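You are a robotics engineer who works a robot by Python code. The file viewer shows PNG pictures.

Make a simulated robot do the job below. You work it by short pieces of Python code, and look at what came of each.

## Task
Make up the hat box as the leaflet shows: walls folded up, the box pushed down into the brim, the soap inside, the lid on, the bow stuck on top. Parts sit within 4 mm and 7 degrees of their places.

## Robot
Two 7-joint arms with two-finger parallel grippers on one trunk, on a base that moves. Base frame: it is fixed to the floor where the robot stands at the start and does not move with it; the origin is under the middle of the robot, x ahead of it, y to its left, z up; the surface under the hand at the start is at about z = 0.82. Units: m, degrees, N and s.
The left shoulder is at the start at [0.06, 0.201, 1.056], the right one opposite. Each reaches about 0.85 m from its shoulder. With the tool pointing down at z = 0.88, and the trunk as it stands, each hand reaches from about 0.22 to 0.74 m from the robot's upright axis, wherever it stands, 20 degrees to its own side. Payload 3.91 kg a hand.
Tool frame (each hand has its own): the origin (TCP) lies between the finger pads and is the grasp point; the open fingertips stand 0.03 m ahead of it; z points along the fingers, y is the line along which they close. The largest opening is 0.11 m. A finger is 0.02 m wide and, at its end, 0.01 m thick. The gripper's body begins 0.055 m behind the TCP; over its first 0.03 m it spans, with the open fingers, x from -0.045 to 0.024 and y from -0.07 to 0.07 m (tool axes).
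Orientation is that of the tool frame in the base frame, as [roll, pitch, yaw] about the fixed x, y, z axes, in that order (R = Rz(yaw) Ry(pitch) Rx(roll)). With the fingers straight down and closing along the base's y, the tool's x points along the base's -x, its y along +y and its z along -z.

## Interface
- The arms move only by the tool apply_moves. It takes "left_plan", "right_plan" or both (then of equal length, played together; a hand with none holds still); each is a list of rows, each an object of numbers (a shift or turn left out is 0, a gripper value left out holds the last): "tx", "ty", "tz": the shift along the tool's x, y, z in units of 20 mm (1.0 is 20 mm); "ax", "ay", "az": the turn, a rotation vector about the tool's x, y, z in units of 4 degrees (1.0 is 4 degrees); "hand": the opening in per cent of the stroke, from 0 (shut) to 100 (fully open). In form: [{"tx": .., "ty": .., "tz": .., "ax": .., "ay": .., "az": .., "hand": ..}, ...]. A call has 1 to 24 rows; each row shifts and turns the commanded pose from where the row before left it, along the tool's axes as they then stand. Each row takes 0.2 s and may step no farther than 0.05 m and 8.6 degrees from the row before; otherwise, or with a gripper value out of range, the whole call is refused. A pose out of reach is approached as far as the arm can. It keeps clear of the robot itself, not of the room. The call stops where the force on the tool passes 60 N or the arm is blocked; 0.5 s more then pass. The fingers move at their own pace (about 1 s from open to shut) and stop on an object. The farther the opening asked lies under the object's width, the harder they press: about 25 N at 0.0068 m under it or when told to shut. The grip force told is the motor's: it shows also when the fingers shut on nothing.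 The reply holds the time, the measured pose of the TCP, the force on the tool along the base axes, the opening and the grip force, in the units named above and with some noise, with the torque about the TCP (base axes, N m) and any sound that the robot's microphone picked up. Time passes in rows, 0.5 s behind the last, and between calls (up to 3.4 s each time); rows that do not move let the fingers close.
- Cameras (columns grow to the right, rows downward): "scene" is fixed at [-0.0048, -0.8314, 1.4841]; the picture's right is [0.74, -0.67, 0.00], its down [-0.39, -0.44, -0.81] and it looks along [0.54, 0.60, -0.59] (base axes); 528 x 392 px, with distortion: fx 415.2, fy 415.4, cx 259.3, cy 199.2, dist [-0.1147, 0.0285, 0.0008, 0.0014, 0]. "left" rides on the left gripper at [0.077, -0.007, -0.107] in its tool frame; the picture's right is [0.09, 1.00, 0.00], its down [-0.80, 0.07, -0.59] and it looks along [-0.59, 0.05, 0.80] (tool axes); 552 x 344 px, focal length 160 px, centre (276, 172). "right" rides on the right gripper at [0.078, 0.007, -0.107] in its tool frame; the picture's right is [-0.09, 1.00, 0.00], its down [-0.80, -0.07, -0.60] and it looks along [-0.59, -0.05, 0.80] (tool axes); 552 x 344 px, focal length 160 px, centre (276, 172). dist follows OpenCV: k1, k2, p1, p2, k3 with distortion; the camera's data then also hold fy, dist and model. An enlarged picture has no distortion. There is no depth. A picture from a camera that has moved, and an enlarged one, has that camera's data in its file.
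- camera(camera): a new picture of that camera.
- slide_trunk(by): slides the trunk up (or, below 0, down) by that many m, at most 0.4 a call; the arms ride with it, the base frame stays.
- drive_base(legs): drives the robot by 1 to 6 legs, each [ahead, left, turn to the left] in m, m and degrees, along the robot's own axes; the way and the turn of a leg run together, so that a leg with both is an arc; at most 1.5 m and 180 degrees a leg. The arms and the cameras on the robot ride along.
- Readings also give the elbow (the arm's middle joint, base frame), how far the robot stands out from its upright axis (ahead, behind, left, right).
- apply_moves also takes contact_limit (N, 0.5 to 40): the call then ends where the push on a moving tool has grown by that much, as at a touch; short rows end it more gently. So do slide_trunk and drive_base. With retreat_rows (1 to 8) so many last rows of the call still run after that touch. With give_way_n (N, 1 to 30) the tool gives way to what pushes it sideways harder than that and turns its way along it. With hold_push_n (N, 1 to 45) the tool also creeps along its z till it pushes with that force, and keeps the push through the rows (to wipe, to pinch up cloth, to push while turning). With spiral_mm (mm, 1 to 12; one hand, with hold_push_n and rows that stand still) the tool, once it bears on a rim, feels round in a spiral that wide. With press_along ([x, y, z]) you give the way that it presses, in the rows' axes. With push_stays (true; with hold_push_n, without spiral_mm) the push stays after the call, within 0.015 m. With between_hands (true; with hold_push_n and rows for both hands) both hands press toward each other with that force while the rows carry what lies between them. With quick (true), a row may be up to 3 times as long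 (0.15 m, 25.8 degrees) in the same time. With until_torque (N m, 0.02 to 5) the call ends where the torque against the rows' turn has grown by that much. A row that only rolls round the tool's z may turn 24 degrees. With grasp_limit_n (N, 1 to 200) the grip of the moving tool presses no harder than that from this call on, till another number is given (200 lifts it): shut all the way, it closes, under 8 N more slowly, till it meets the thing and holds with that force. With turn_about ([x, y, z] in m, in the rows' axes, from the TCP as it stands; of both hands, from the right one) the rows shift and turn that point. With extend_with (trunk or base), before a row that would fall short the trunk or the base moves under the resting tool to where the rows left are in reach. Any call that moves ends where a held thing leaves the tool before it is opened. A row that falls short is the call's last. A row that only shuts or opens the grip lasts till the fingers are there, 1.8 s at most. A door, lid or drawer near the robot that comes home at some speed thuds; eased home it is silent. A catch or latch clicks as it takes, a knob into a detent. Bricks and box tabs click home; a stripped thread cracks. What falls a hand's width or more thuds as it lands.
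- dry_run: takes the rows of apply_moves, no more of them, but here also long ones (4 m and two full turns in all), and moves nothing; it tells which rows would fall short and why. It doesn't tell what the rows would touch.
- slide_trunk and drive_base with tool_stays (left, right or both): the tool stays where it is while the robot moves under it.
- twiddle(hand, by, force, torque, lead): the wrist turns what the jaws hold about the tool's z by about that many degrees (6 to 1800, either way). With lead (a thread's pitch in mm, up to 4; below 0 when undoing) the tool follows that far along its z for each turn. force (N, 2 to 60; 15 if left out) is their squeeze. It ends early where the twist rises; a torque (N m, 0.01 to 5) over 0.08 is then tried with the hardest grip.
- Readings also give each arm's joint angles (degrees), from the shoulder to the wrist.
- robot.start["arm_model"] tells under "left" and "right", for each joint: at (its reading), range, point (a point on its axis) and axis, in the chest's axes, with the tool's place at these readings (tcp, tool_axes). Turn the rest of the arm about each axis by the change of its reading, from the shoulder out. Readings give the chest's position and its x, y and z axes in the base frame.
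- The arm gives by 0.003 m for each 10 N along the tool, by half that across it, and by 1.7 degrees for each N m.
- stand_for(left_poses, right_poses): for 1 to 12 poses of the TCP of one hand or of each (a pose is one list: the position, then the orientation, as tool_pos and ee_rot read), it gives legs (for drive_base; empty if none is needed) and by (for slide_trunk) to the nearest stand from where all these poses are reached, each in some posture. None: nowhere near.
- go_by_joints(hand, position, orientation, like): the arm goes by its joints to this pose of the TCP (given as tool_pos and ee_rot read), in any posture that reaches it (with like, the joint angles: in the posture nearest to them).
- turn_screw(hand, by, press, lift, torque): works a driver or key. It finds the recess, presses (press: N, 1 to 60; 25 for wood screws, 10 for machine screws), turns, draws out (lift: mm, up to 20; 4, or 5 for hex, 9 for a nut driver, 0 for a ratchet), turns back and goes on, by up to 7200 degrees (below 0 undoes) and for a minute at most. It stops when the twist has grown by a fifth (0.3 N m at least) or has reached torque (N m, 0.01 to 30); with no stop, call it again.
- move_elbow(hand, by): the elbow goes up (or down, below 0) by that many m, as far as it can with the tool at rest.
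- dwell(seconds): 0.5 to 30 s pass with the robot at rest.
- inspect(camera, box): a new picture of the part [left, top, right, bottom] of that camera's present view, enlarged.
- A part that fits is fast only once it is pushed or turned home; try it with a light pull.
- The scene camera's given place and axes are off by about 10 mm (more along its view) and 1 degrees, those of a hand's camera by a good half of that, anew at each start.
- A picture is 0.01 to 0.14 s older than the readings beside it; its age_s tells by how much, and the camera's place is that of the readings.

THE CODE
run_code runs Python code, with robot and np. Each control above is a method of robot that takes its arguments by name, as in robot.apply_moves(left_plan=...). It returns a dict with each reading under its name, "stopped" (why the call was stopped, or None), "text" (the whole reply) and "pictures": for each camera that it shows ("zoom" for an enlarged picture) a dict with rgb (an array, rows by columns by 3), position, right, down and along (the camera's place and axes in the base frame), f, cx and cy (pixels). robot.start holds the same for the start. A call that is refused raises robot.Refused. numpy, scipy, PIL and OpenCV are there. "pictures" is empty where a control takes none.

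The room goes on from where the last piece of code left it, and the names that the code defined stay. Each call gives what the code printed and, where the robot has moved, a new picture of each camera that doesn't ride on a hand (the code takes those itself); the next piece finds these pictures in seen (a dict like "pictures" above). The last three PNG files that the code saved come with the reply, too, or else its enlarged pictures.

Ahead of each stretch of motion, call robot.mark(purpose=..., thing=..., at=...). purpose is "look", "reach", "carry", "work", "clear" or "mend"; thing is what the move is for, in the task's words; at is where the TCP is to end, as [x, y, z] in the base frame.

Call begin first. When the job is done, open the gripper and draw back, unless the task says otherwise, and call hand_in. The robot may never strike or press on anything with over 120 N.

Request:
begin()

```text
The code runs in /workdir/runs/start0.
t: 0.0
left_tool_pos: [0.3784, 0.0053, 1.1242]
left_ee_rot: [-180.0, -0.2, 180.0]
left_wrist_force: [0.3, -0.5, 0.0]
left_wrist_torque: [-0.03, -0.03, 0.0]
left_opening: 0.1102
left_grasp_force: 0.2
left_joint angles: [-41.5, 23.2, -0.3, 89.6, -15.0, 81.1, 45.4]
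left_elbow: [0.1592, 0.2242, 1.3803]
right_tool_pos: [0.3256, -0.3063, 1.1542]
right_ee_rot: [180.0, 0.0, 180.0]
right_wrist_force: [0.3, 0.1, 0.8]
right_wrist_torque: [-0.02, 0.02, 0.0]
right_opening: 0.11
right_grasp_force: 0.0
right_joint angles: [19.5, -8.7, 17.9, 100.8, -17.4, 87.0, -1.0]
right_elbow: [0.0126, -0.2991, 1.3757]
trunk travel left (down, up): [-0.5, 0.09]
robot x, y, heading: [-0.0005, -0.0005, 0.1]
stands out: [0.43, 0.287, 0.298, 0.376]
chest position: [0.0011, -0.0013, 1.0555]
chest axes: [[1.0, 0.0, -0.0011], [0.0, 1.0, 0.0006], [0.0011, -0.0006, 1.0]]
at 0 s; pictures: scene
```

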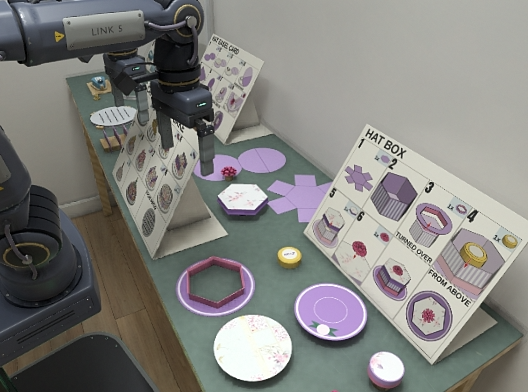

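```python
from PIL import Image
import json
print(robot.start.keys())
print(robot.start["arm_model"])
def save(p,name,scale=1):
    im=Image.fromarray(p['rgb'])
    if scale!=1: im=im.resize((int(im.width*scale),int(im.height*scale)),Image.LANCZOS)
    im.save(name)
r=robot.inspect(camera='scene',box=[295,115,528,375])
print(r['pictures'].keys())
z=r['pictures']['zoom']; print({k:v for k,v in z.items() if k!='rgb'}, z['rgb'].shape)
save(z,'leaf.png')
L=robot.camera(camera='left')['pictures']['left']; save(L,'l.png',2)
Rr=robot.camera(camera='right')['pictures']['right']; save(Rr,'r.png',2)
print({k:v for k,v in L.items() if k!='rgb'})
print({k:v for k,v in Rr.items() if k!='rgb'})
```

```text
dict_keys(['stopped', 'text', 't', 'left_tool_pos', 'left_ee_rot', 'left_wrist_force', 'left_wrist_torque', 'left_opening', 'left_grasp_force', 'left_joint angles', 'left_elbow', 'right_tool_pos', 'right_ee_rot', 'right_wrist_force', 'right_wrist_torque', 'right_opening', 'right_grasp_force', 'right_joint angles', 'right_elbow', 'trunk travel left (down, up)', 'robot x, y, heading', 'stands out', 'chest position', 'chest axes', 'pictures', 'arm_model'])
{'left': {'at': [-41.52, 23.18, -0.29, 89.56, -15.01, 81.09, 45.38], 'range': [[-129.0, 129.0], [-84.0, 118.0], [-147.0, 147.0], [2.0, 152.0], [-164.0, 164.0], [-115.0, 115.0], [-172.0, 172.0]], 'point': [[0.059, 0.1468, -0.151], [0.0588, 0.2021, 0.0002], [0.0886, 0.2092, 0.0968], [0.1581, 0.226, 0.3224], [0.2274, 0.1558, 0.307], [0.3747, 0.0065, 0.2745], [0.3747, 0.0065, 0.2045]], 'axis': [[-0.001, 0.3435, 0.9392], [0.6631, 0.7032, -0.2565], [-0.2937, -0.0707, -0.9533], [0.6596, 0.7068, -0.2556], [-0.6941, 0.7033, 0.1536], [0.7118, 0.7024, 0.0003], [-0.0011, 0.0007, 1.0]], 'slides': [False, False, False, False, False, False, False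], 'tcp': [0.3749, 0.0064, 0.0695], 'tool_axes': [[-1.0, 0.0, -0.0011], [0.0, 1.0, -0.0007], [0.0011, -0.0007, -1.0]]}, 'right': {'at': [19.5, -8.75, 17.87, 100.8, -17.37, 87.02, -0.96], 'range': [[-129.0, 129.0], [-84.0, 118.0], [-147.0, 147.0], [2.0, 152.0], [-164.0, 164.0], [-115.0, 115.0], [-172.0, 172.0]], 'point': [[0.059, -0.1457, -0.1508], [0.0588, -0.2007, 0.0004], [0.0442, -0.2302, 0.0963], [0.01, -0.299, 0.3201], [0.1097, -0.3007, 0.315], [0.3216, -0.3043, 0.3042], [0.3217, -0.3043, 0.2342]], 'axis': [[0.001, 0.3423, -0.9396], [0.3334, 0.8857, 0.3231], [-0.1444, -0.2906, 0.9459], [0.0314, 0.9541, 0.298], [0.9986, -0.017, -0.0509], [0.017, 0.9999, -0.0002], [0.0012, -0.0002, -1.0]], 'slides': [False, False, False, False, False, False, False], 'tcp': [0.3218, -0.3043, 0.0992], 'tool_axes': [[-1.0, 0.0003, -0.0012], [0.0003, 1.0, -0.0002], [0.0012, -0.0002, -1.0]]}}
dict_keys(['zoom'])
{'position': array([-0.0048, -0.8314,  1.4841]), 'right': array([ 0.7424, -0.67  ,  0.    ]), 'down': array([-0.3939, -0.4365, -0.8089]), 'along': array([ 0.542 ,  0.6005, -0.588 ]), 'f': 591.3, 'cx': 116.0, 'cy': 126.2, 'age_s': 0.094} (393, 528, 3)
{'position': array([ 0.2998, -0.0018,  1.2318]), 'right': array([-0.0861,  0.9963,  0.    ]), 'down': array([0.8014, 0.0693, 0.5941]), 'along': array([ 0.592 ,  0.0513, -0.8043]), 'f': 160.0, 'cx': 276.0, 'cy': 172.0, 'age_s': 0.043}
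{'position': array([ 0.2478, -0.2985,  1.2607]), 'right': array([0.0874, 0.9962, 0.0012]), 'down': array([ 0.8013, -0.071 ,  0.5941]), 'along': array([ 0.5918, -0.0509, -0.8045]), 'f': 160.0, 'cx': 276.0, 'cy': 172.0, 'age_s': 0.02}
at 0 s; pictures: leaf.png, l.png, r.png
```

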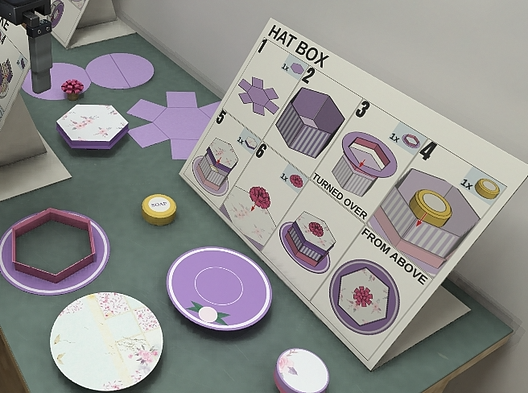

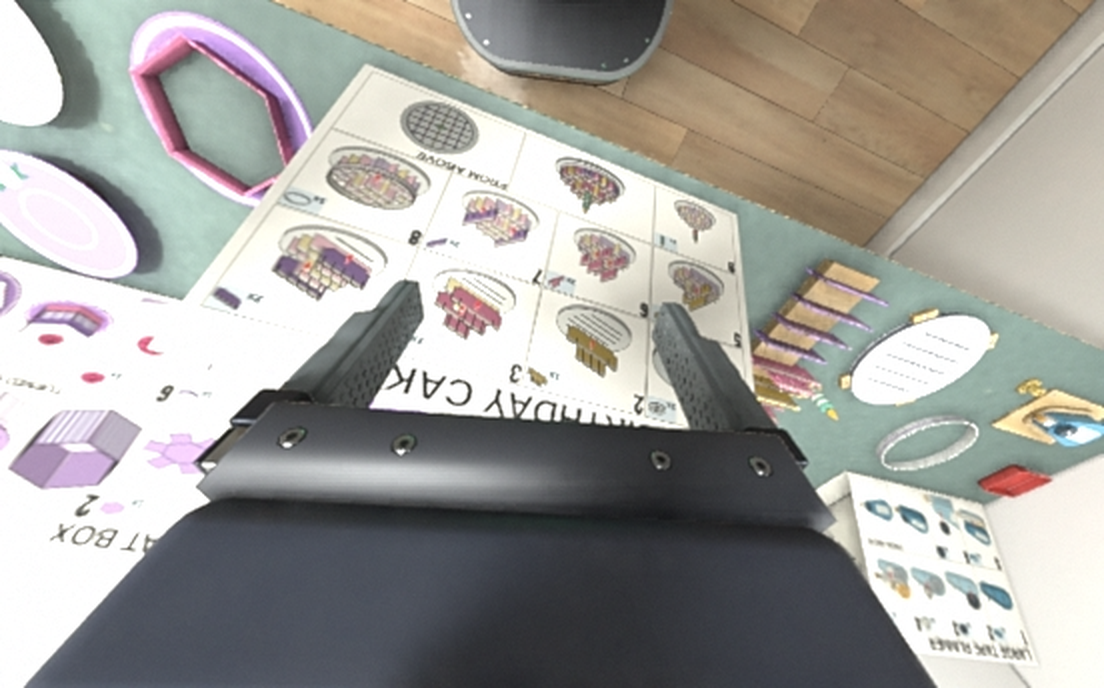

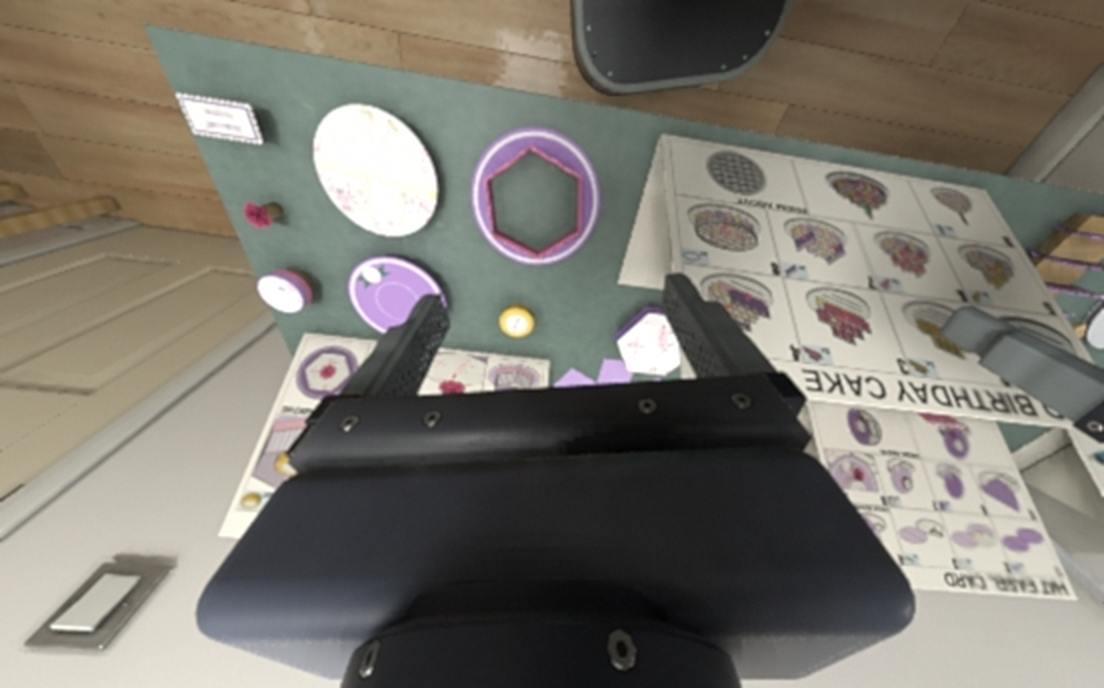

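```python
def zoom(cam,box,name,scale=2):
    z=robot.inspect(camera=cam,box=box)['pictures']['zoom']; save(z,name,scale); return z
z1=zoom('scene',[335,135,430,225],'a.png')
z2=zoom('scene',[305,190,405,290],'b.png')
z3=zoom('scene',[400,175,528,295],'c.png')
```

```text
at 0 s; pictures: a.png, b.png, c.png
```

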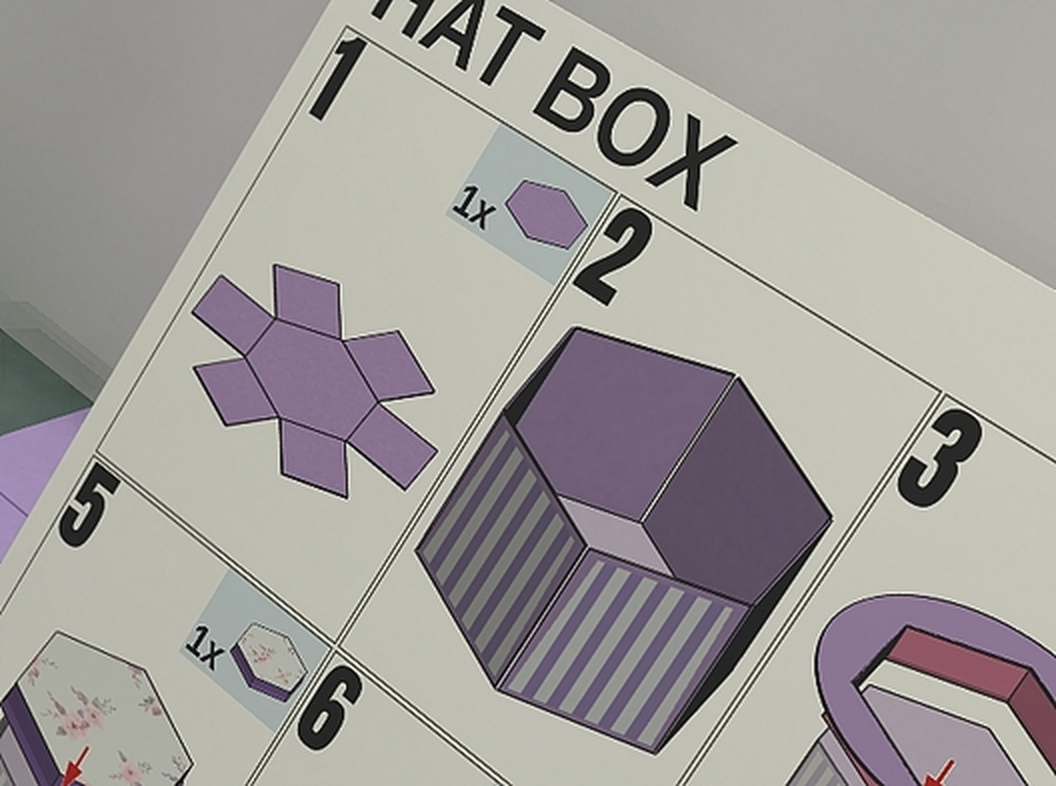

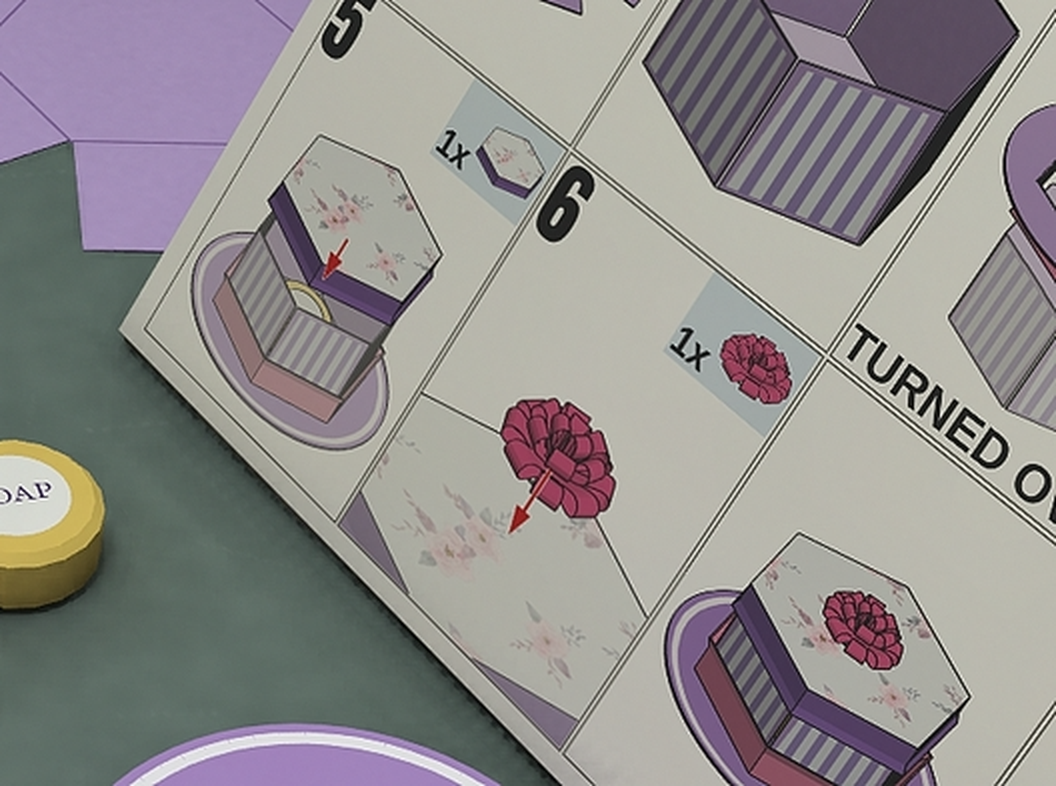

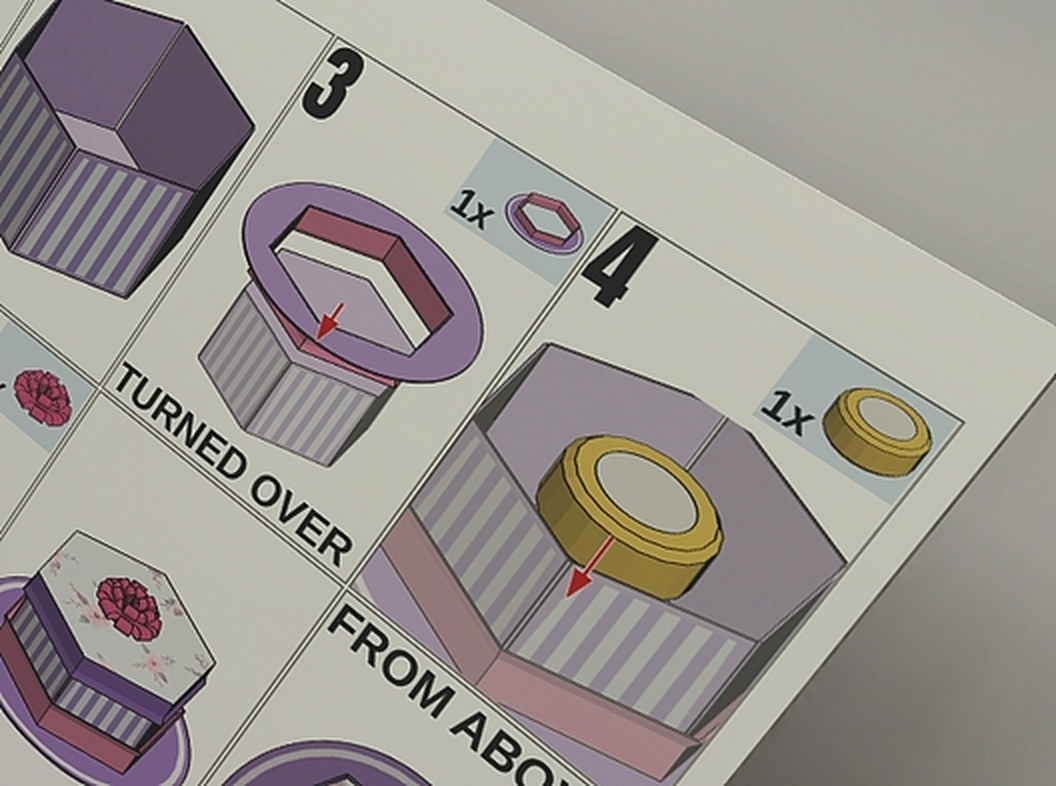

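```python
z4=zoom('scene',[200,140,340,245],'a.png')
z5=zoom('scene',[165,235,315,335],'b.png')
z6=zoom('scene',[360,245,475,350],'c.png')
```

```text
at 0 s; pictures: a.png, b.png, c.png
```

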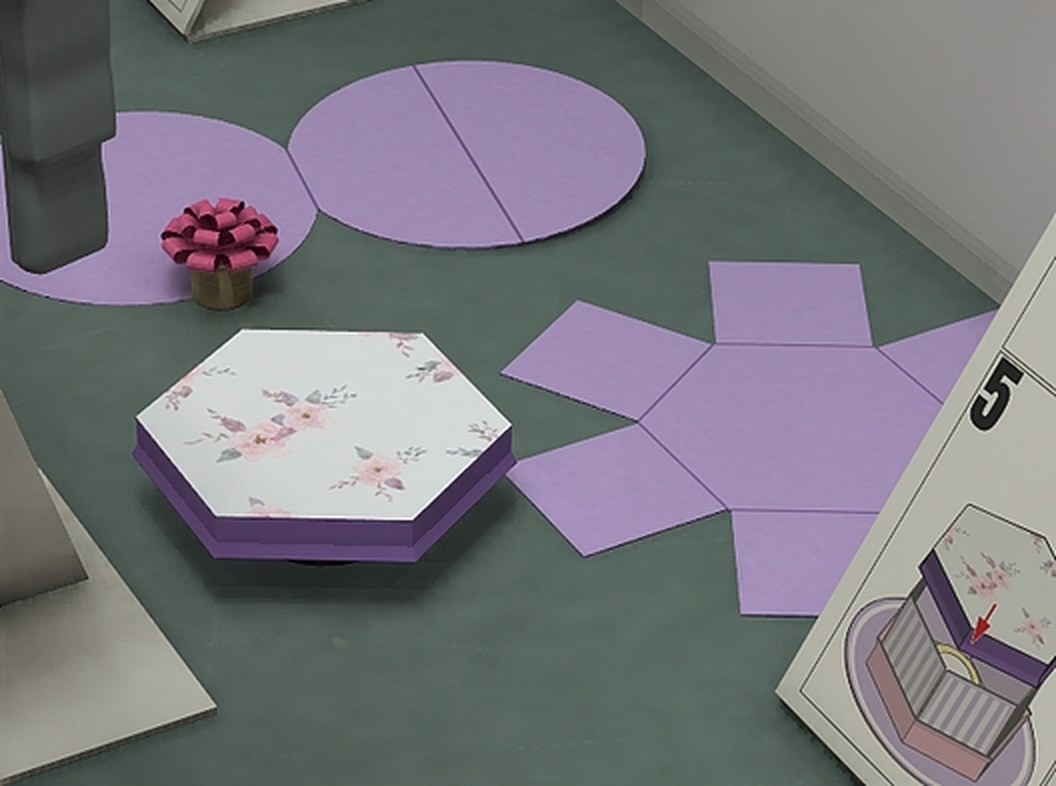

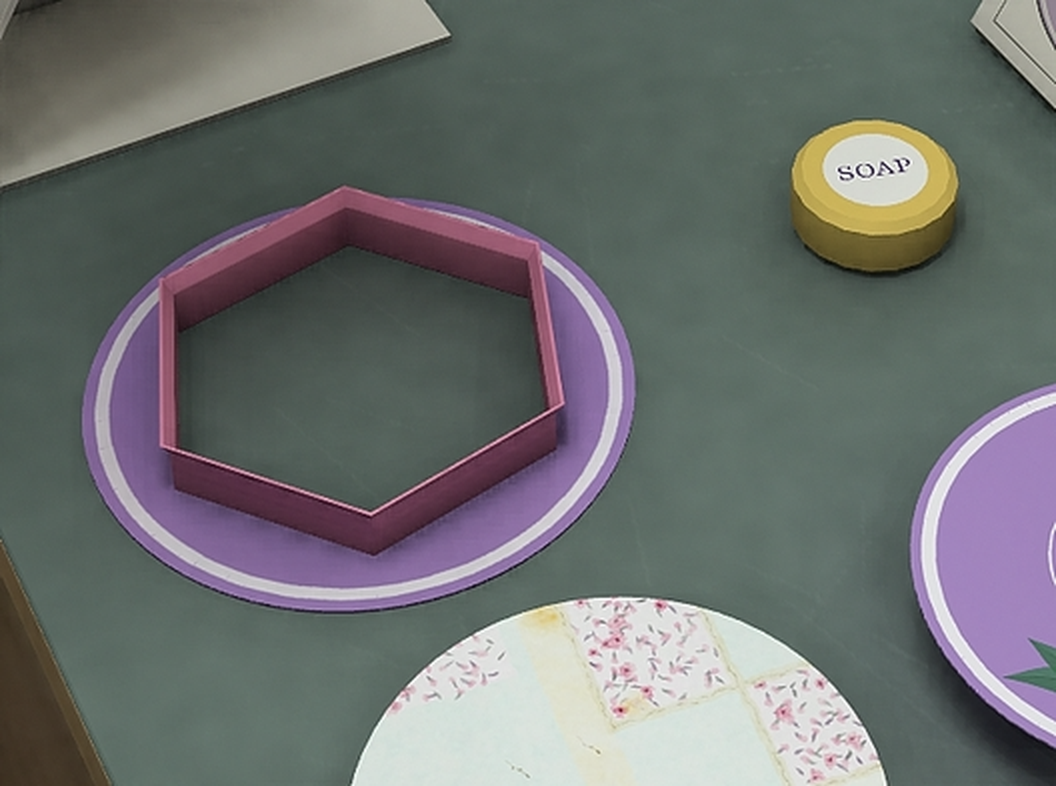

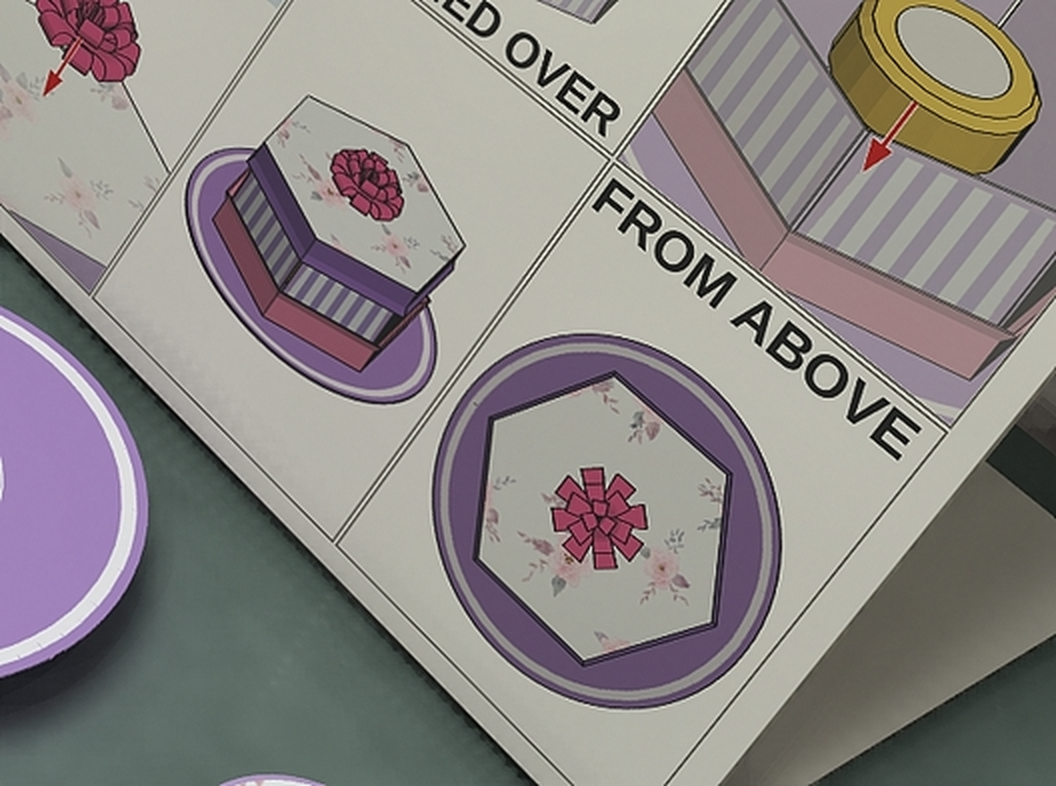

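```python
def ray(p,u,v,s=1):
    # u,v in the saved picture at scale s
    u=(u+0.5)/s-0.5; v=(v+0.5)/s-0.5
    d=p['along']+p['right']*(u-p['cx'])/p['f']+p['down']*(v-p['cy'])/p['f']
    return np.array(p['position']),d/np.linalg.norm(d)
def hit(p,u,v,z,s=1):
    o,d=ray(p,u,v,s); return o+d*(z-o[2])/d[2]
def proj(p,X,s=1):
    d=np.array(X)-p['position']; w=d@p['along']
    return (np.stack([p['cx']+p['f']*(d@p['right'])/w, p['cy']+p['f']*(d@p['down'])/w],-1)+0.5)*s-0.5
np.set_printoptions(precision=4,suppress=True)
print('net base')
for uv in [(713,344),(876,347),(638,421),(729,510)]: print(hit(z4,*uv,0.82,2))
print('net walls')
for uv in [(709,261),(860,264),(579,300),(501,373),(508,470),(585,555),(741,615)]: print(hit(z4,*uv,0.82,2))
print('brim bottom')
for uv in [(349,246),(175,489),(374,554),(556,448)]: print(hit(z5,*uv,0.82,2))
print('soap',hit(z5,874,225,0.82,2))
print('lid')
for uv in [(242,329),(423,333),(512,426),(413,519),(216,516),(136,417)]: print(hit(z4,*uv,0.85,2))
print('bow',hit(z4,221,295,0.82,2))
y1=zoom('right',[220,50,320,180],'a.png')
y2=zoom('right',[70,30,240,180],'b.png')
y3=zoom('scene',[290,340,420,392],'c.png')
```

```text
net base
[ 0.7262 -0.173   0.82  ]
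[ 0.771  -0.2162  0.82  ]
[ 0.6691 -0.1897  0.82  ]
[ 0.6547 -0.2498  0.82  ]
net walls
[ 0.7674 -0.131   0.82  ]
[ 0.8104 -0.1728  0.82  ]
[ 0.7094 -0.1166  0.82  ]
[ 0.6527 -0.1329  0.82  ]
[ 0.6126 -0.1797  0.82  ]
[ 0.5986 -0.2342  0.82  ]
[ 0.615  -0.2934  0.82  ]
brim bottom
[ 0.3641 -0.2701  0.82  ]
[ 0.2657 -0.3159  0.82  ]
[ 0.2947 -0.3742  0.82  ]
[ 0.3591 -0.3792  0.82  ]
soap [ 0.4965 -0.3768  0.82  ]
lid
[ 0.5715 -0.0797  0.85  ]
[ 0.6192 -0.1263  0.85  ]
[ 0.6035 -0.1911  0.85  ]
[ 0.5419 -0.208   0.85  ]
[ 0.4936 -0.1621  0.85  ]
[ 0.5086 -0.098   0.85  ]
bow [ 0.6077 -0.0201  0.82  ]
at 0 s; pictures: a.png, b.png, c.png
```

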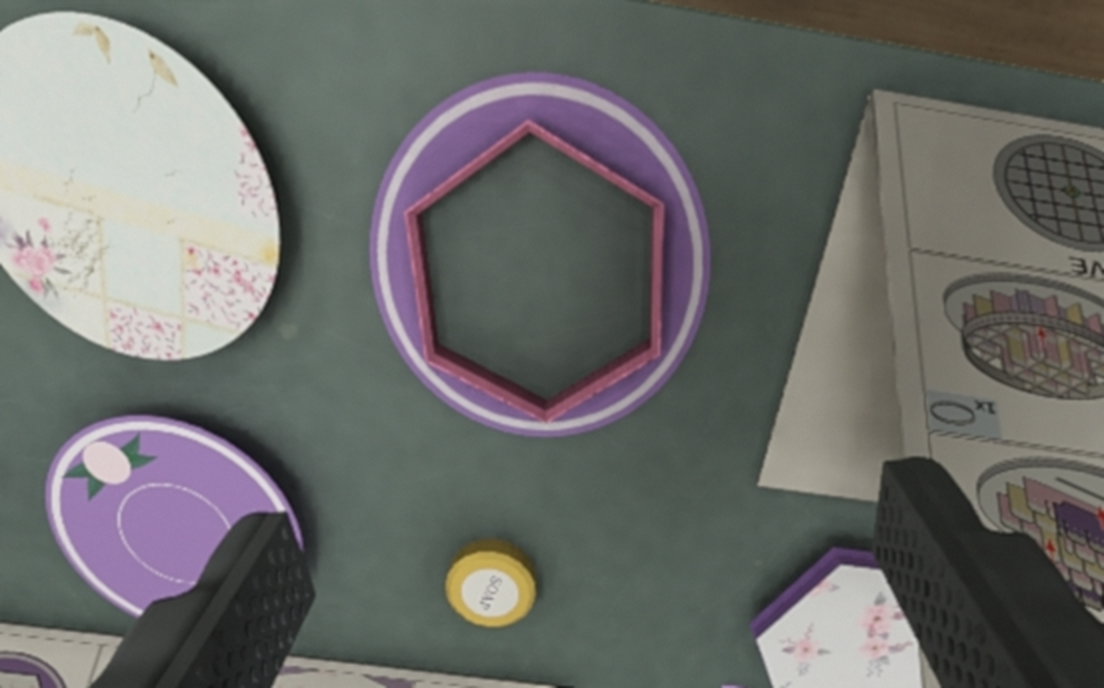

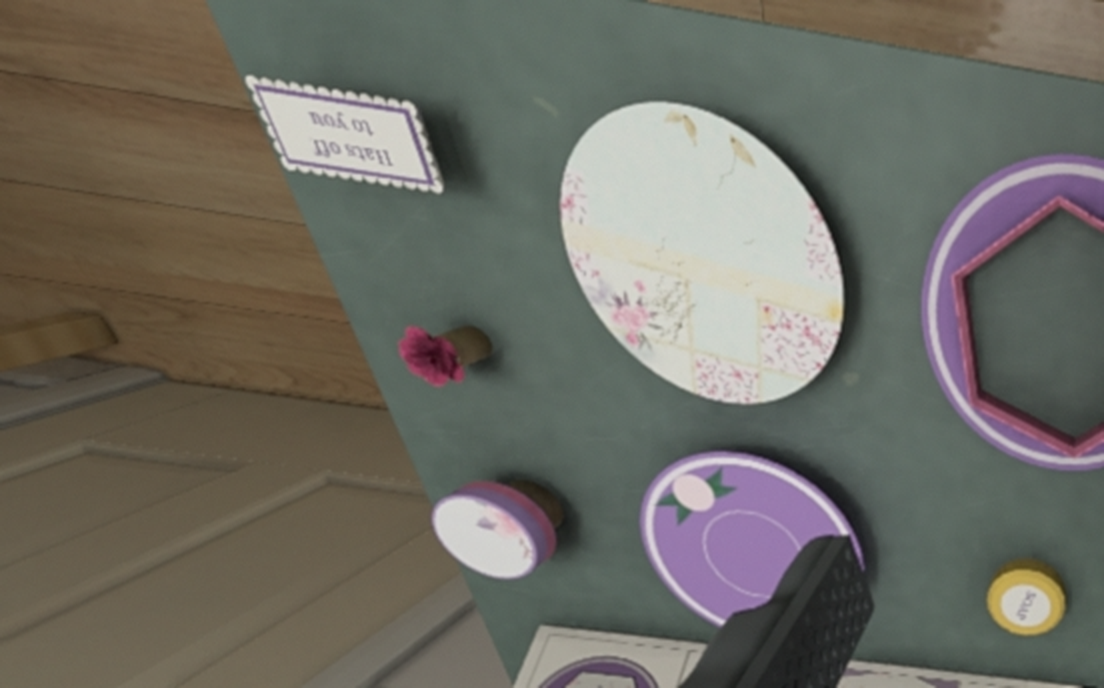

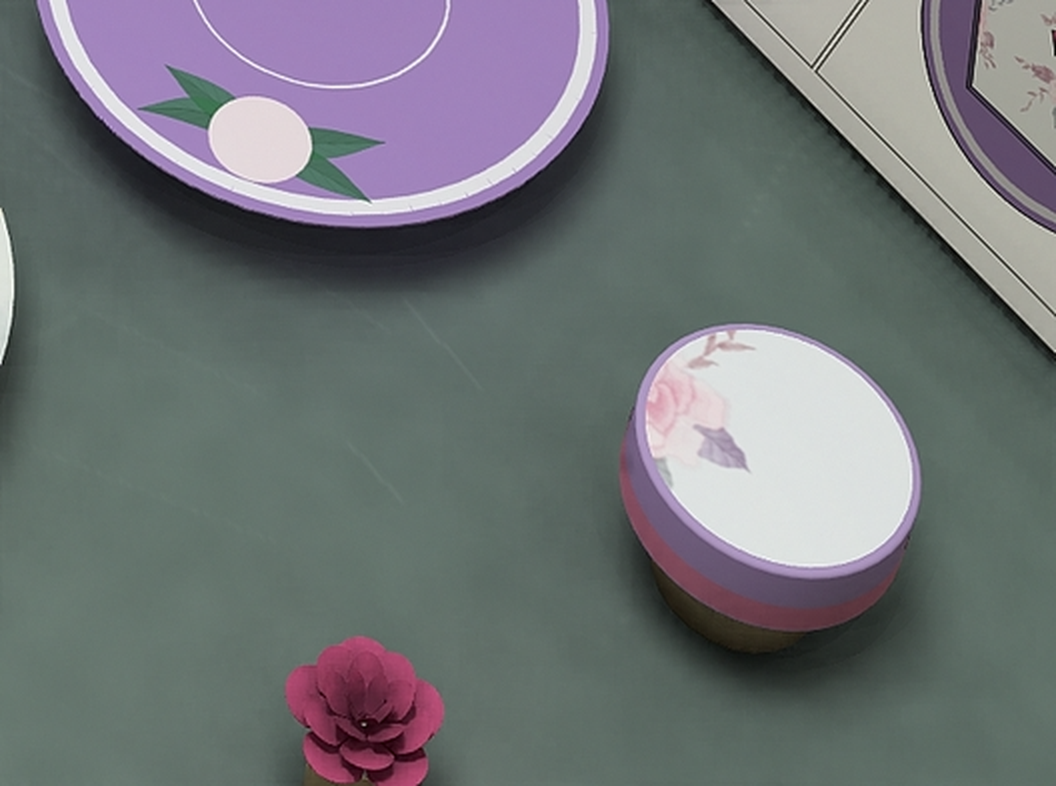

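```python
y4=zoom('right',[268,140,360,197],'a.png')
y5=zoom('right',[220,62,316,136],'b.png')
z7=zoom('scene',[200,160,288,226],'c.png')
```

```text
at 0 s; pictures: a.png, b.png, c.png
```

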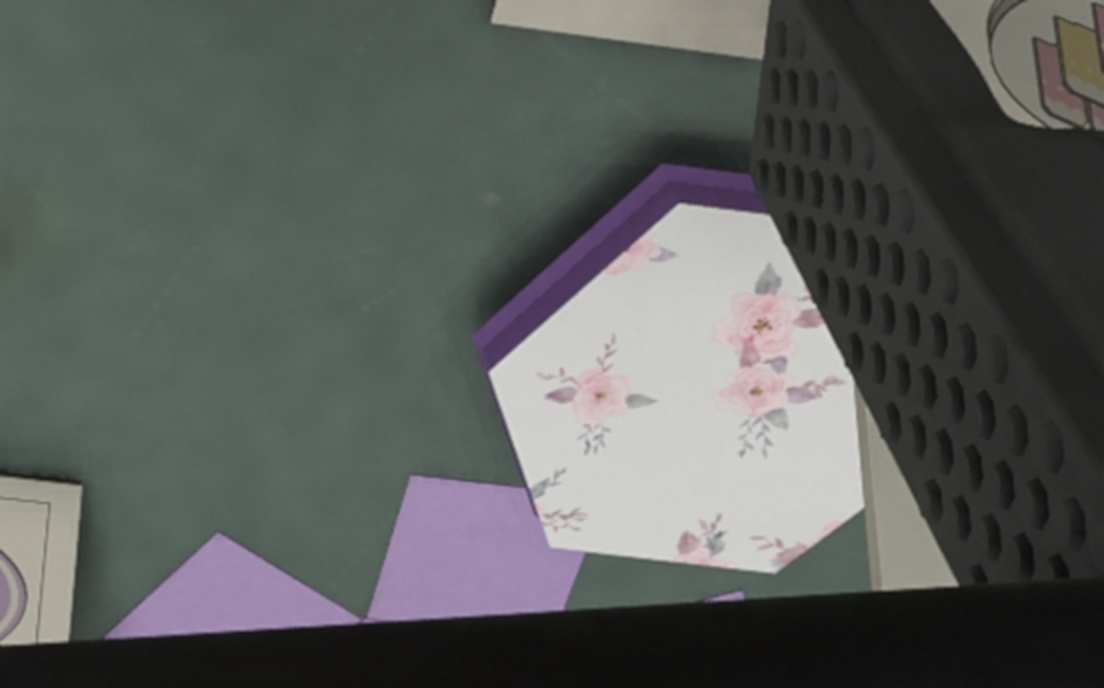

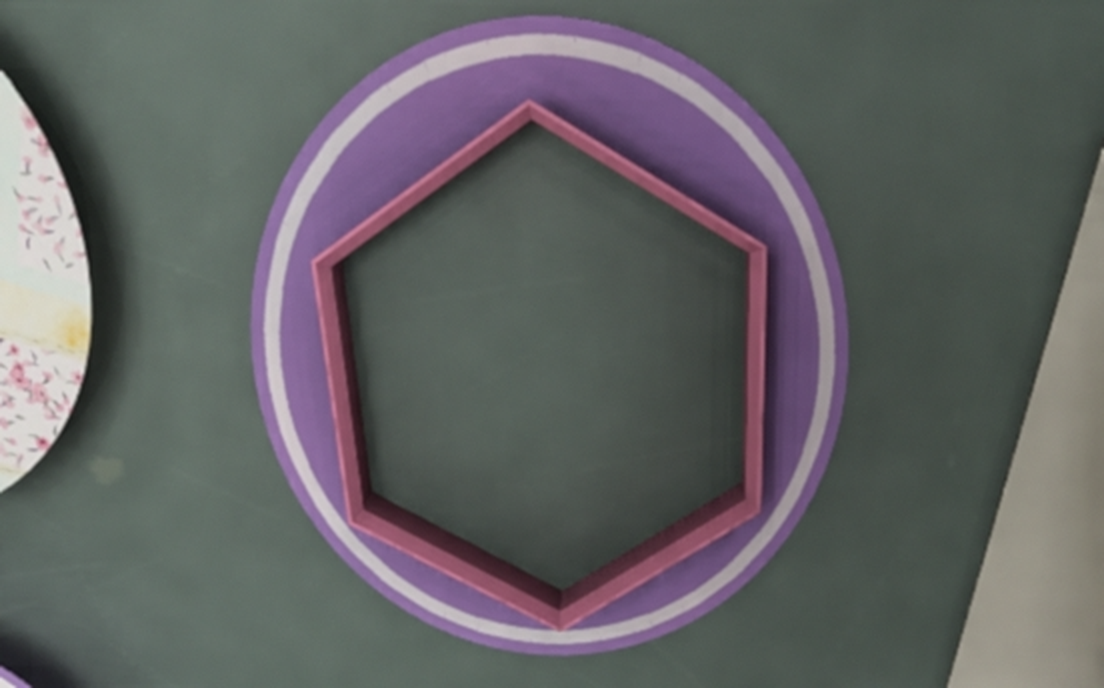

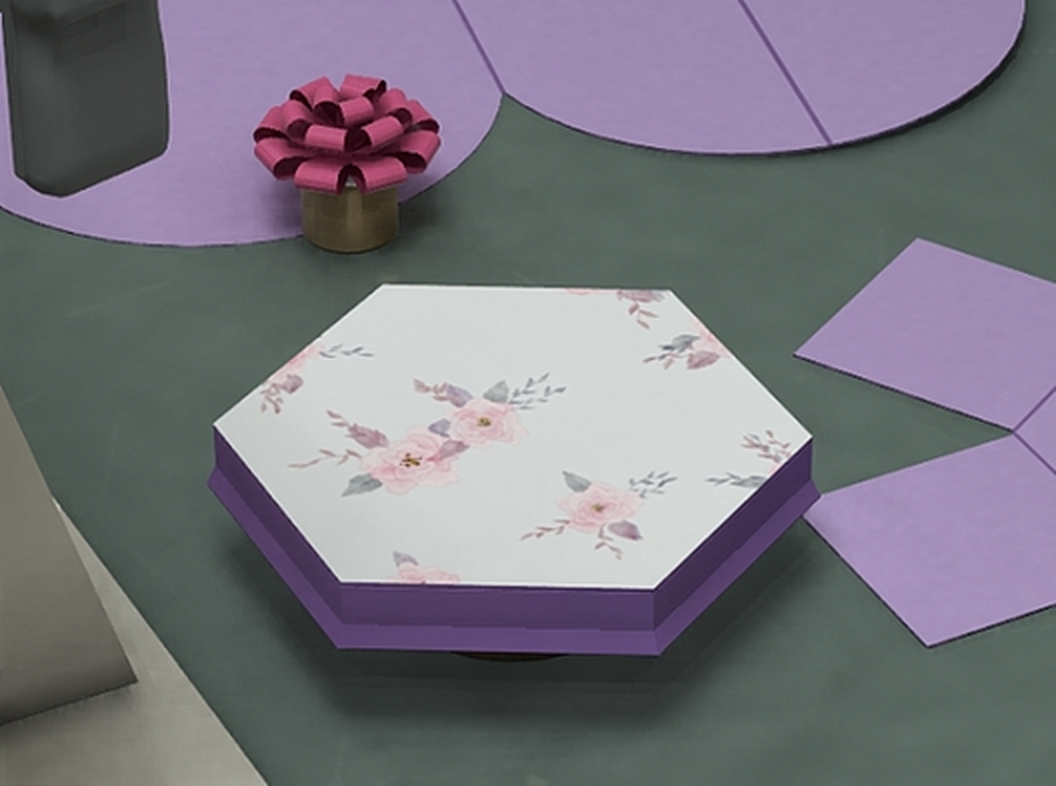

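```python
from scipy.optimize import least_squares
from scipy.spatial.transform import Rotation as Rot
def adj(p,d):
    q=dict(p); Rm=Rot.from_rotvec(d[3:6]).as_matrix()
    q['position']=np.array(p['position'])+d[:3]
    for k in('right','down','along'): q[k]=Rm@np.array(p[k])
    return q
def hexpt(c,yaw,a,k,z): 
    t=np.radians(yaw+60*k); return np.array([c[0]+a*np.cos(t),c[1]+a*np.sin(t),z])
def wallpt(c,yaw,a,h,k,side,z): # wall between corner k and k+1; side 0 at corner k
    t=np.radians(yaw+60*k+30); return hexpt(c,yaw,a,k+side,z)+h*np.array([np.cos(t),np.sin(t),0])
names=['zt','bx','by','byaw','ba','bz','bi','lx','ly','lyaw','la','lz','la2','lz2','nx','ny','nyaw','na','nh']
x0=dict(zt=.82,bx=.33,by=-.325,byaw=-4,ba=.068,bz=.842,bi=.062,lx=.556,ly=-.144,lyaw=15,la=.064,lz=.86,la2=.068,lz2=.84,nx=.712,ny=-.233,nyaw=15,na=.06,nh=.058)
def model_obs(P):
    O=[]
    b=(P['bx'],P['by']);l=(P['lx'],P['ly']);n=(P['nx'],P['ny'])
    for k,s_,r_ in [(1,(345,186),(761,512)),(0,(538,240),(560,631)),(5,(564,404),(351,524)),(4,(373,516),(311,263)),(3,(161,447),(530,99)),(2,(160,280),(768,246))]:
        X=hexpt(b,P['byaw'],P['ba'],k,P['bz']); O+=[('s',z5,s_,X),('r',y5,r_,X)]
    for k,s_,r_ in [(1,(349,246),(744,483)),(0,(529,297),(562,590)),(5,None,(373,492))]:
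        X=hexpt(b,P['byaw'],P['bi'],k,P['zt'])
        if s_ and k==1:O.append(('s',z5,s_,X))
        O.append(('r',y5,r_,X))
    for k,s_,r_ in [(1,(384,284),None),(0,(669,290),(776,573)),(5,(812,437),(551,547)),(4,(655,589),(489,373)),(3,(341,582),(679,204)),(2,(214,426),None)]:
        X=hexpt(l,P['lyaw'],P['la'],k,P['lz']); O.append(('s',z7,s_,X))
        if r_:O.append(('r',y4,r_,X))
    for k,s_,r_ in [(5,(821,495),None),(4,(660,655),(473,337)),(3,(337,648),(664,164)),(2,(207,485),None)]:
        X=hexpt(l,P['lyaw'],P['la2'],k,P['lz2']); O.append(('s',z7,s_,X))
        if r_:O.append(('r',y4,r_,X))
    zt=P['zt']+0.001
    for k,s_ in [(1,(713,344)),(0,(876,347)),(2,(638,421)),(3,(729,510))]:
        O.append(('s',z4,s_,hexpt(n,P['nyaw'],P['na'],k,zt)))
    O.append(('r',y4,(364,620),hexpt(n,P['nyaw'],P['na'],3,zt)))
    W=lambda k,s:wallpt(n,P['nyaw'],P['na'],P['nh'],k,s,zt)
    O+=[('s',z4,(709,261),W(0,1)),('s',z4,(860,264),W(0,0)),('s',z7,(918,238),W(1,0)),('s',z7,(794,355),W(1,1)),('r',y4,(741,592),W(1,1)),
        ('s',z7,(929,647),W(2,1)),('r',y4,(411,475),W(2,1)),('s',z4,(741,615),W(3,0)),('r',y4,(219,532),W(3,0))]
    return O
def res(x):
    P=dict(zip(names,x[12:])); out=[]
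    for c,p,uv,X in model_obs(P):
        q=adj(p,x[:6] if c=='s' else x[6:12]); out+=list((proj(q,X,2)-uv)/1.5)
    out+=list(x[:3]/0.01)+list(x[3:6]/0.015)+list(x[6:9]/0.004)+list(x[9:12]/0.008)+[(P['zt']-0.82)/0.005]
    return np.array(out)
s=least_squares(res,np.r_[np.zeros(12),[x0[k] for k in names]],x_scale='jac')
sd=np.sqrt(np.diag(np.linalg.inv(s.jac.T@s.jac)))
print(s.x[:12]); 
for k,v,e in zip(names,s.x[12:],sd[12:]): print(k,round(v,4),round(e,4))
print(np.round(s.fun*1.5,1))
dS=s.x[:6].copy(); P0=dict(zip(names,s.x[12:]))
```

```text
[ 0.0106 -0.0067 -0.0117  0.0024 -0.0134  0.0006 -0.0017  0.0011  0.0024
 -0.009  -0.0023 -0.0049]
zt 0.8192 0.0044
bx 0.3457 0.0042
by -0.3314 0.0041
byaw -3.5172 0.3898
ba 0.0671 0.0007
bz 0.8415 0.0042
bi 0.063 0.0007
lx 0.5636 0.0057
ly -0.1627 0.0052
lyaw 16.7274 0.3926
la 0.065 0.0007
lz 0.86 0.0041
la2 0.0672 0.0007
lz2 0.8442 0.0042
nx 0.7312 0.007
ny -0.2378 0.0055
nyaw 16.7263 0.3927
na 0.0609 0.0007
nh 0.0599 0.0007
[-0.4  0.1  0.   0.2  1.   2.1  1.4  1.3  0.9 -0.4 -1.5  0.  -0.5 -0.8
  1.3 -1.7  0.2 -0.4 -0.4  0.6 -0.3 -0.2 -1.   0.3  0.3  0.3 -0.1 -2.1
  1.8  1.1 -0.4 -0.2 -1.3  1.3  0.8  0.7 -0.2  0.1  0.3 -0.7  0.   0.8
 -0.6 -0.   0.9 -0.1  0.5  0.8  0.8  0.1 -0.5 -1.2  0.   0.5 -0.7 -0.
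 -0.6 -0.1  1.1  0.6 -1.   0.2 -0.1 -1.4  2.1  0.3 -1.5  0.3  1.5  0.8
  0.6 -1.4  0.6  1.1 -1.3  0.1  0.8 -0.   1.  -1.3 -1.  -0.   0.1 -1.8
 -0.3  0.9 -1.8  0.6 -2.1 -1.   0.3 -0.1  1.6 -1.  -1.8  0.2 -1.3  0.1
 -0.6  0.4  0.9 -1.7 -0.4 -0.9 -0.3]
at 0 s; pictures: none, as the robot has not moved
```

```python
zf=zoom('scene',[0,0,528,392],'a.png',2)
zg=zoom('scene',[100,20,340,270],'b.png',2)
print(zf['f'],zf['cx'],zf['cy'])
```

```text
386.3 259.9 200.1
at 0 s; pictures: a.png, b.png
```

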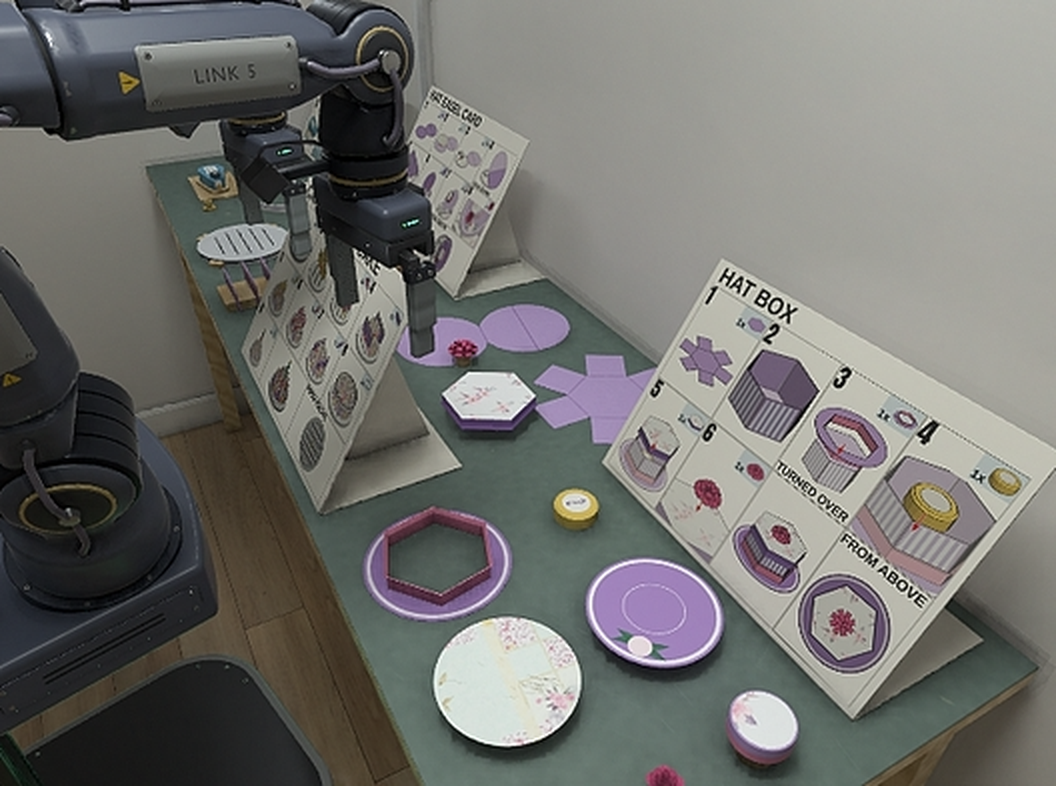

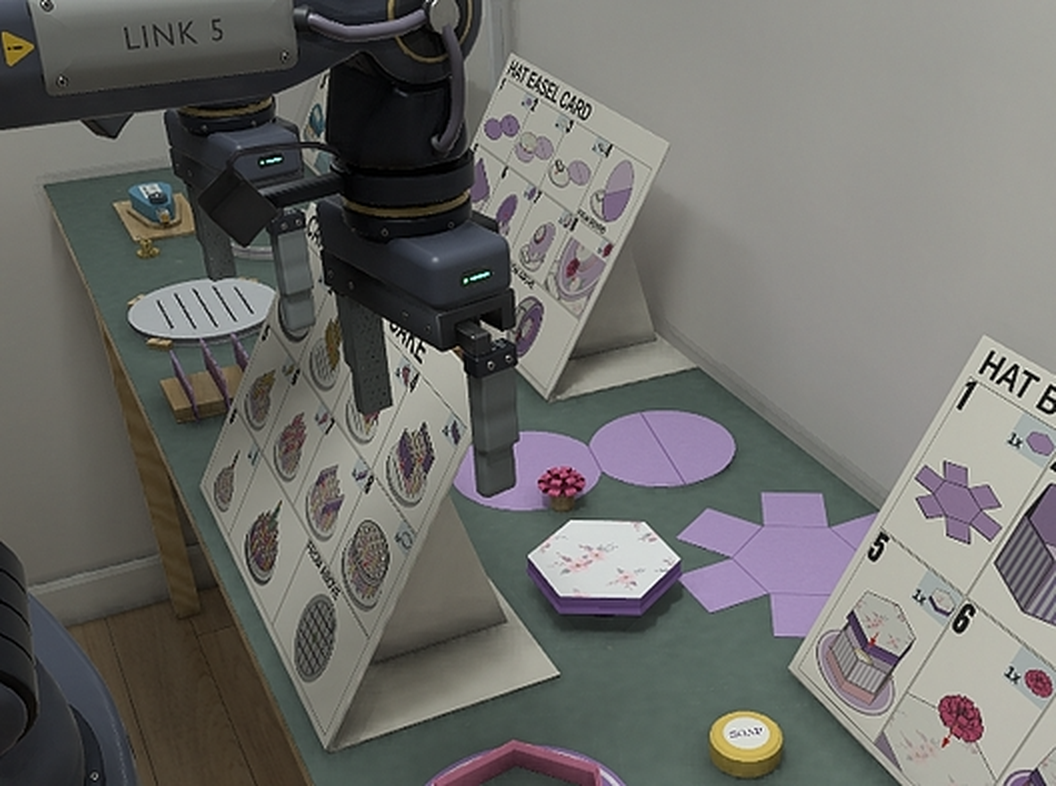

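```python
Zf=adj(zf,dS); Zg=adj(zg,dS); zt=0.8192
dR=s.x[6:12].copy()
def hitplane(p,u,v,P,n,s=2):
    o,d=ray(p,u,v,s); return o+d*((P-o)@n)/(d@n)
A=hit(Zf,603,467,zt,2);B=hit(Zf,854,719,zt,2);print('hat leaflet bottom',A,B, 'back',hit(Zf,983,642,zt,2))
n=(B-A)/np.linalg.norm(B-A); print('top left',hitplane(Zf,723,260,A,n))
A2=hit(Zg,333,752,zt,2);B2=hit(Zg,201,487,zt,2);C2=hit(Zg,560,675,zt,2);print('cake',A2,B2,C2)
n2=(B2-A2)/np.linalg.norm(B2-A2)
R0=adj(Rr,dR)
print('cake top (right cam)',[hitplane(R0,u,v,A2,n2) for u,v in [(672,280),(690,370)]])
print('cake top (scene)',hitplane(Zg,467,440,A2,n2),hitplane(Zg,470,400,A2,n2))
print('cake top left cam', hitplane(L,183,300,A2,n2), hitplane(L,365,65,A2,n2))
print('table front',hit(Zf,422,783,zt,2),hit(Zf,146,166,zt,2),'back',hit(Zf,1040,668,zt,2),hit(Zf,552,280,zt,2))
print('easel',hit(Zg,553,401,zt,2),hit(Zg,697,367,zt,2))
print('bow stand',hit(adj(z7,dS),351,232,zt,2), 'soap',hit(adj(z5,dS),874,210,zt,2),hit(adj(z5,dS),874,271,zt,2))
print('base', hit(R0,620,95,0.25,2),hit(R0,620,95,0.35,2))
for k in range(6): print(k,wallpt((P0['nx'],P0['ny']),P0['nyaw'],P0['na'],P0['nh'],k,0,zt),wallpt((P0['nx'],P0['ny']),P0['nyaw'],P0['na'],P0['nh'],k,1,zt))
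```

```text
hat leaflet bottom [ 0.6064 -0.341   0.8192] [ 0.5165 -0.742   0.8192] back [ 0.6952 -0.7864  0.8192]
top left [ 0.7529 -0.3739  1.0791]
cake [ 0.2884 -0.1772  0.8192] [0.3826 0.2341 0.8192] [ 0.4687 -0.2196  0.8192]
cake top (right cam) [array([ 0.3865, -0.1997,  0.9845]), array([ 0.4199, -0.2073,  1.074 ])]
cake top (scene) [ 0.4107 -0.2052  1.0494] [ 0.4151 -0.2062  1.0785]
cake top left cam [ 0.4056 -0.2041  1.07  ] [ 0.2829 -0.176   0.8431]
table front [ 0.1821 -0.5244  0.8192] [0.6011 1.2225 0.8192] back [ 0.7056 -0.8369  0.8192] [0.9312 0.0918 0.8192]
easel [0.7516 0.1481 0.8192] [0.9279 0.1043 0.8192]
bow stand [ 0.6258 -0.0267  0.8192] soap [ 0.5183 -0.3787  0.8192] [ 0.4985 -0.3983  0.8192]
base [ 0.2376 -0.1353  0.25  ] [ 0.2385 -0.1513  0.35  ]
0 [ 0.8306 -0.1767  0.8192] [ 0.7863 -0.1349  0.8192]
1 [ 0.7279 -0.1212  0.8192] [ 0.6696 -0.1387  0.8192]
2 [ 0.6285 -0.1823  0.8192] [ 0.6145 -0.2416  0.8192]
3 [ 0.6318 -0.299   0.8192] [ 0.6761 -0.3407  0.8192]
4 [ 0.7345 -0.3545  0.8192] [ 0.7928 -0.337   0.8192]
5 [ 0.8339 -0.2933  0.8192] [ 0.8479 -0.2341  0.8192]
at 0 s; pictures: none, as the robot has not moved
```

```python
back=np.array([n2[1],-n2[0],0]); print(back)
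up=back*0.5+np.array([0,0,0.866]); nrm=np.cross(n2,up)
print('cake top edge',[hitplane(R0,u,v,A2,nrm) for u,v in [(815,404),(1050,426)]])
print('cake top edge L',[hitplane(L,u,v,A2,nrm) for u,v in [(185,298),(365,65),(738,215)]])
def Rof(e): return Rot.from_euler('xyz',e,degrees=True)
def down(yaw): return Rof([180,0,yaw])
ST={'r':robot.start}
def pose(hand='right',r=None):
    r=r or ST['r']; return np.array(r[hand+'_tool_pos']),Rof(r[hand+'_ee_rot'])
CMD={'right':pose('right'),'left':pose('left')}
from scipy.interpolate import CubicSpline, PchipInterpolator
def plan(wps,hand='right',v=0.035,w=6.5,n=None,grip=None,start=None,ease=True):
    """smooth path through wps [(pos,Rot)], returns rows and poses"""
    p0,R0_=start or CMD[hand]
    Ps=np.array([p0]+[np.array(a[0],float) for a in wps]); Rv=np.array([np.zeros(3)]+[(a[1]*R0_.inv()).as_rotvec() for a in wps])
    seg=np.maximum(np.linalg.norm(np.diff(Ps,axis=0),axis=1)/v,np.degrees(np.linalg.norm(np.diff(Rv,axis=0),axis=1))/w)+1e-6
    t=np.r_[0,np.cumsum(seg)]
    f=PchipInterpolator(t,np.c_[Ps,Rv]) 
    if n is None: n=max(1,int(np.ceil(t[-1]))+(2 if ease and t[-1]>1.5 else 0))
    wt=np.ones(n)
    if ease and n>=4: wt[0]=0.4;wt[1]=0.8;wt[-1]=0.3;wt[-2]=0.7
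    u=np.cumsum(wt)/wt.sum()*t[-1]
    rows=[];poses=[];p,R=p0,R0_
    for i,ui in enumerate(u):
        y=f(ui); pn=y[:3]; Rn=Rot.from_rotvec(y[3:])*R0_
        d=R.inv().apply(pn-p)/0.02; a=np.degrees((R.inv()*Rn).as_rotvec())/4
        row=dict(tx=float(d[0]),ty=float(d[1]),tz=float(d[2]),ax=float(a[0]),ay=float(a[1]),az=float(a[2]))
        if grip is not None and i>=(grip[1] if isinstance(grip,tuple) else 0): row['hand']=float(grip[0] if isinstance(grip,tuple) else grip)
        rows.append(row);poses.append((pn,Rn));p,R=pn,Rn
    return rows,poses
def show(r,hand='right'):
    print('t',r['t'],'stopped',r['stopped'])
    for k in['tool_pos','ee_rot','wrist_force','wrist_torque','opening','grasp_force','elbow','joint angles']: print(' ',k,r.get(hand+'_'+k))
    print('  chest',r.get('chest position'))
    ex=[l for l in r['text'].split('\n') if not l.startswith(('left_','right_','t:','trunk travel','robot x','stands out','chest'))]
    if ex: print('  ',ex)
def go(wps,hand='right',extra=[],opts={},**kw):
    rows,poses=plan(wps,hand,**kw)
    r=robot.apply_moves(**{hand+'_plan':rows+extra},**opts); ST['r']=r
    CMD[hand]=poses[-1] if not r['stopped'] and not opts.get('hold_push_n') else pose(hand,r)
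    show(r,hand); return r
rows,poses=plan([([0.50,-0.31,1.13],down(173)),([0.635,-0.225,0.96],down(166.7)),([0.656,-0.22,0.85],down(166.7))])
d=robot.dry_run(right_plan=rows); print(d['text'])
```

```text
[ 0.9748 -0.2231  0.    ]
cake top edge [array([ 0.4601, -0.103 ,  1.0804]), array([0.5082, 0.112 , 1.0785])]
cake top edge L [array([ 0.4156, -0.2242,  1.0522]), array([ 0.2816, -0.1897,  0.8125]), array([0.3849, 0.233 , 0.8236])]
every row is in reach
at 0 s; pictures: scene
```

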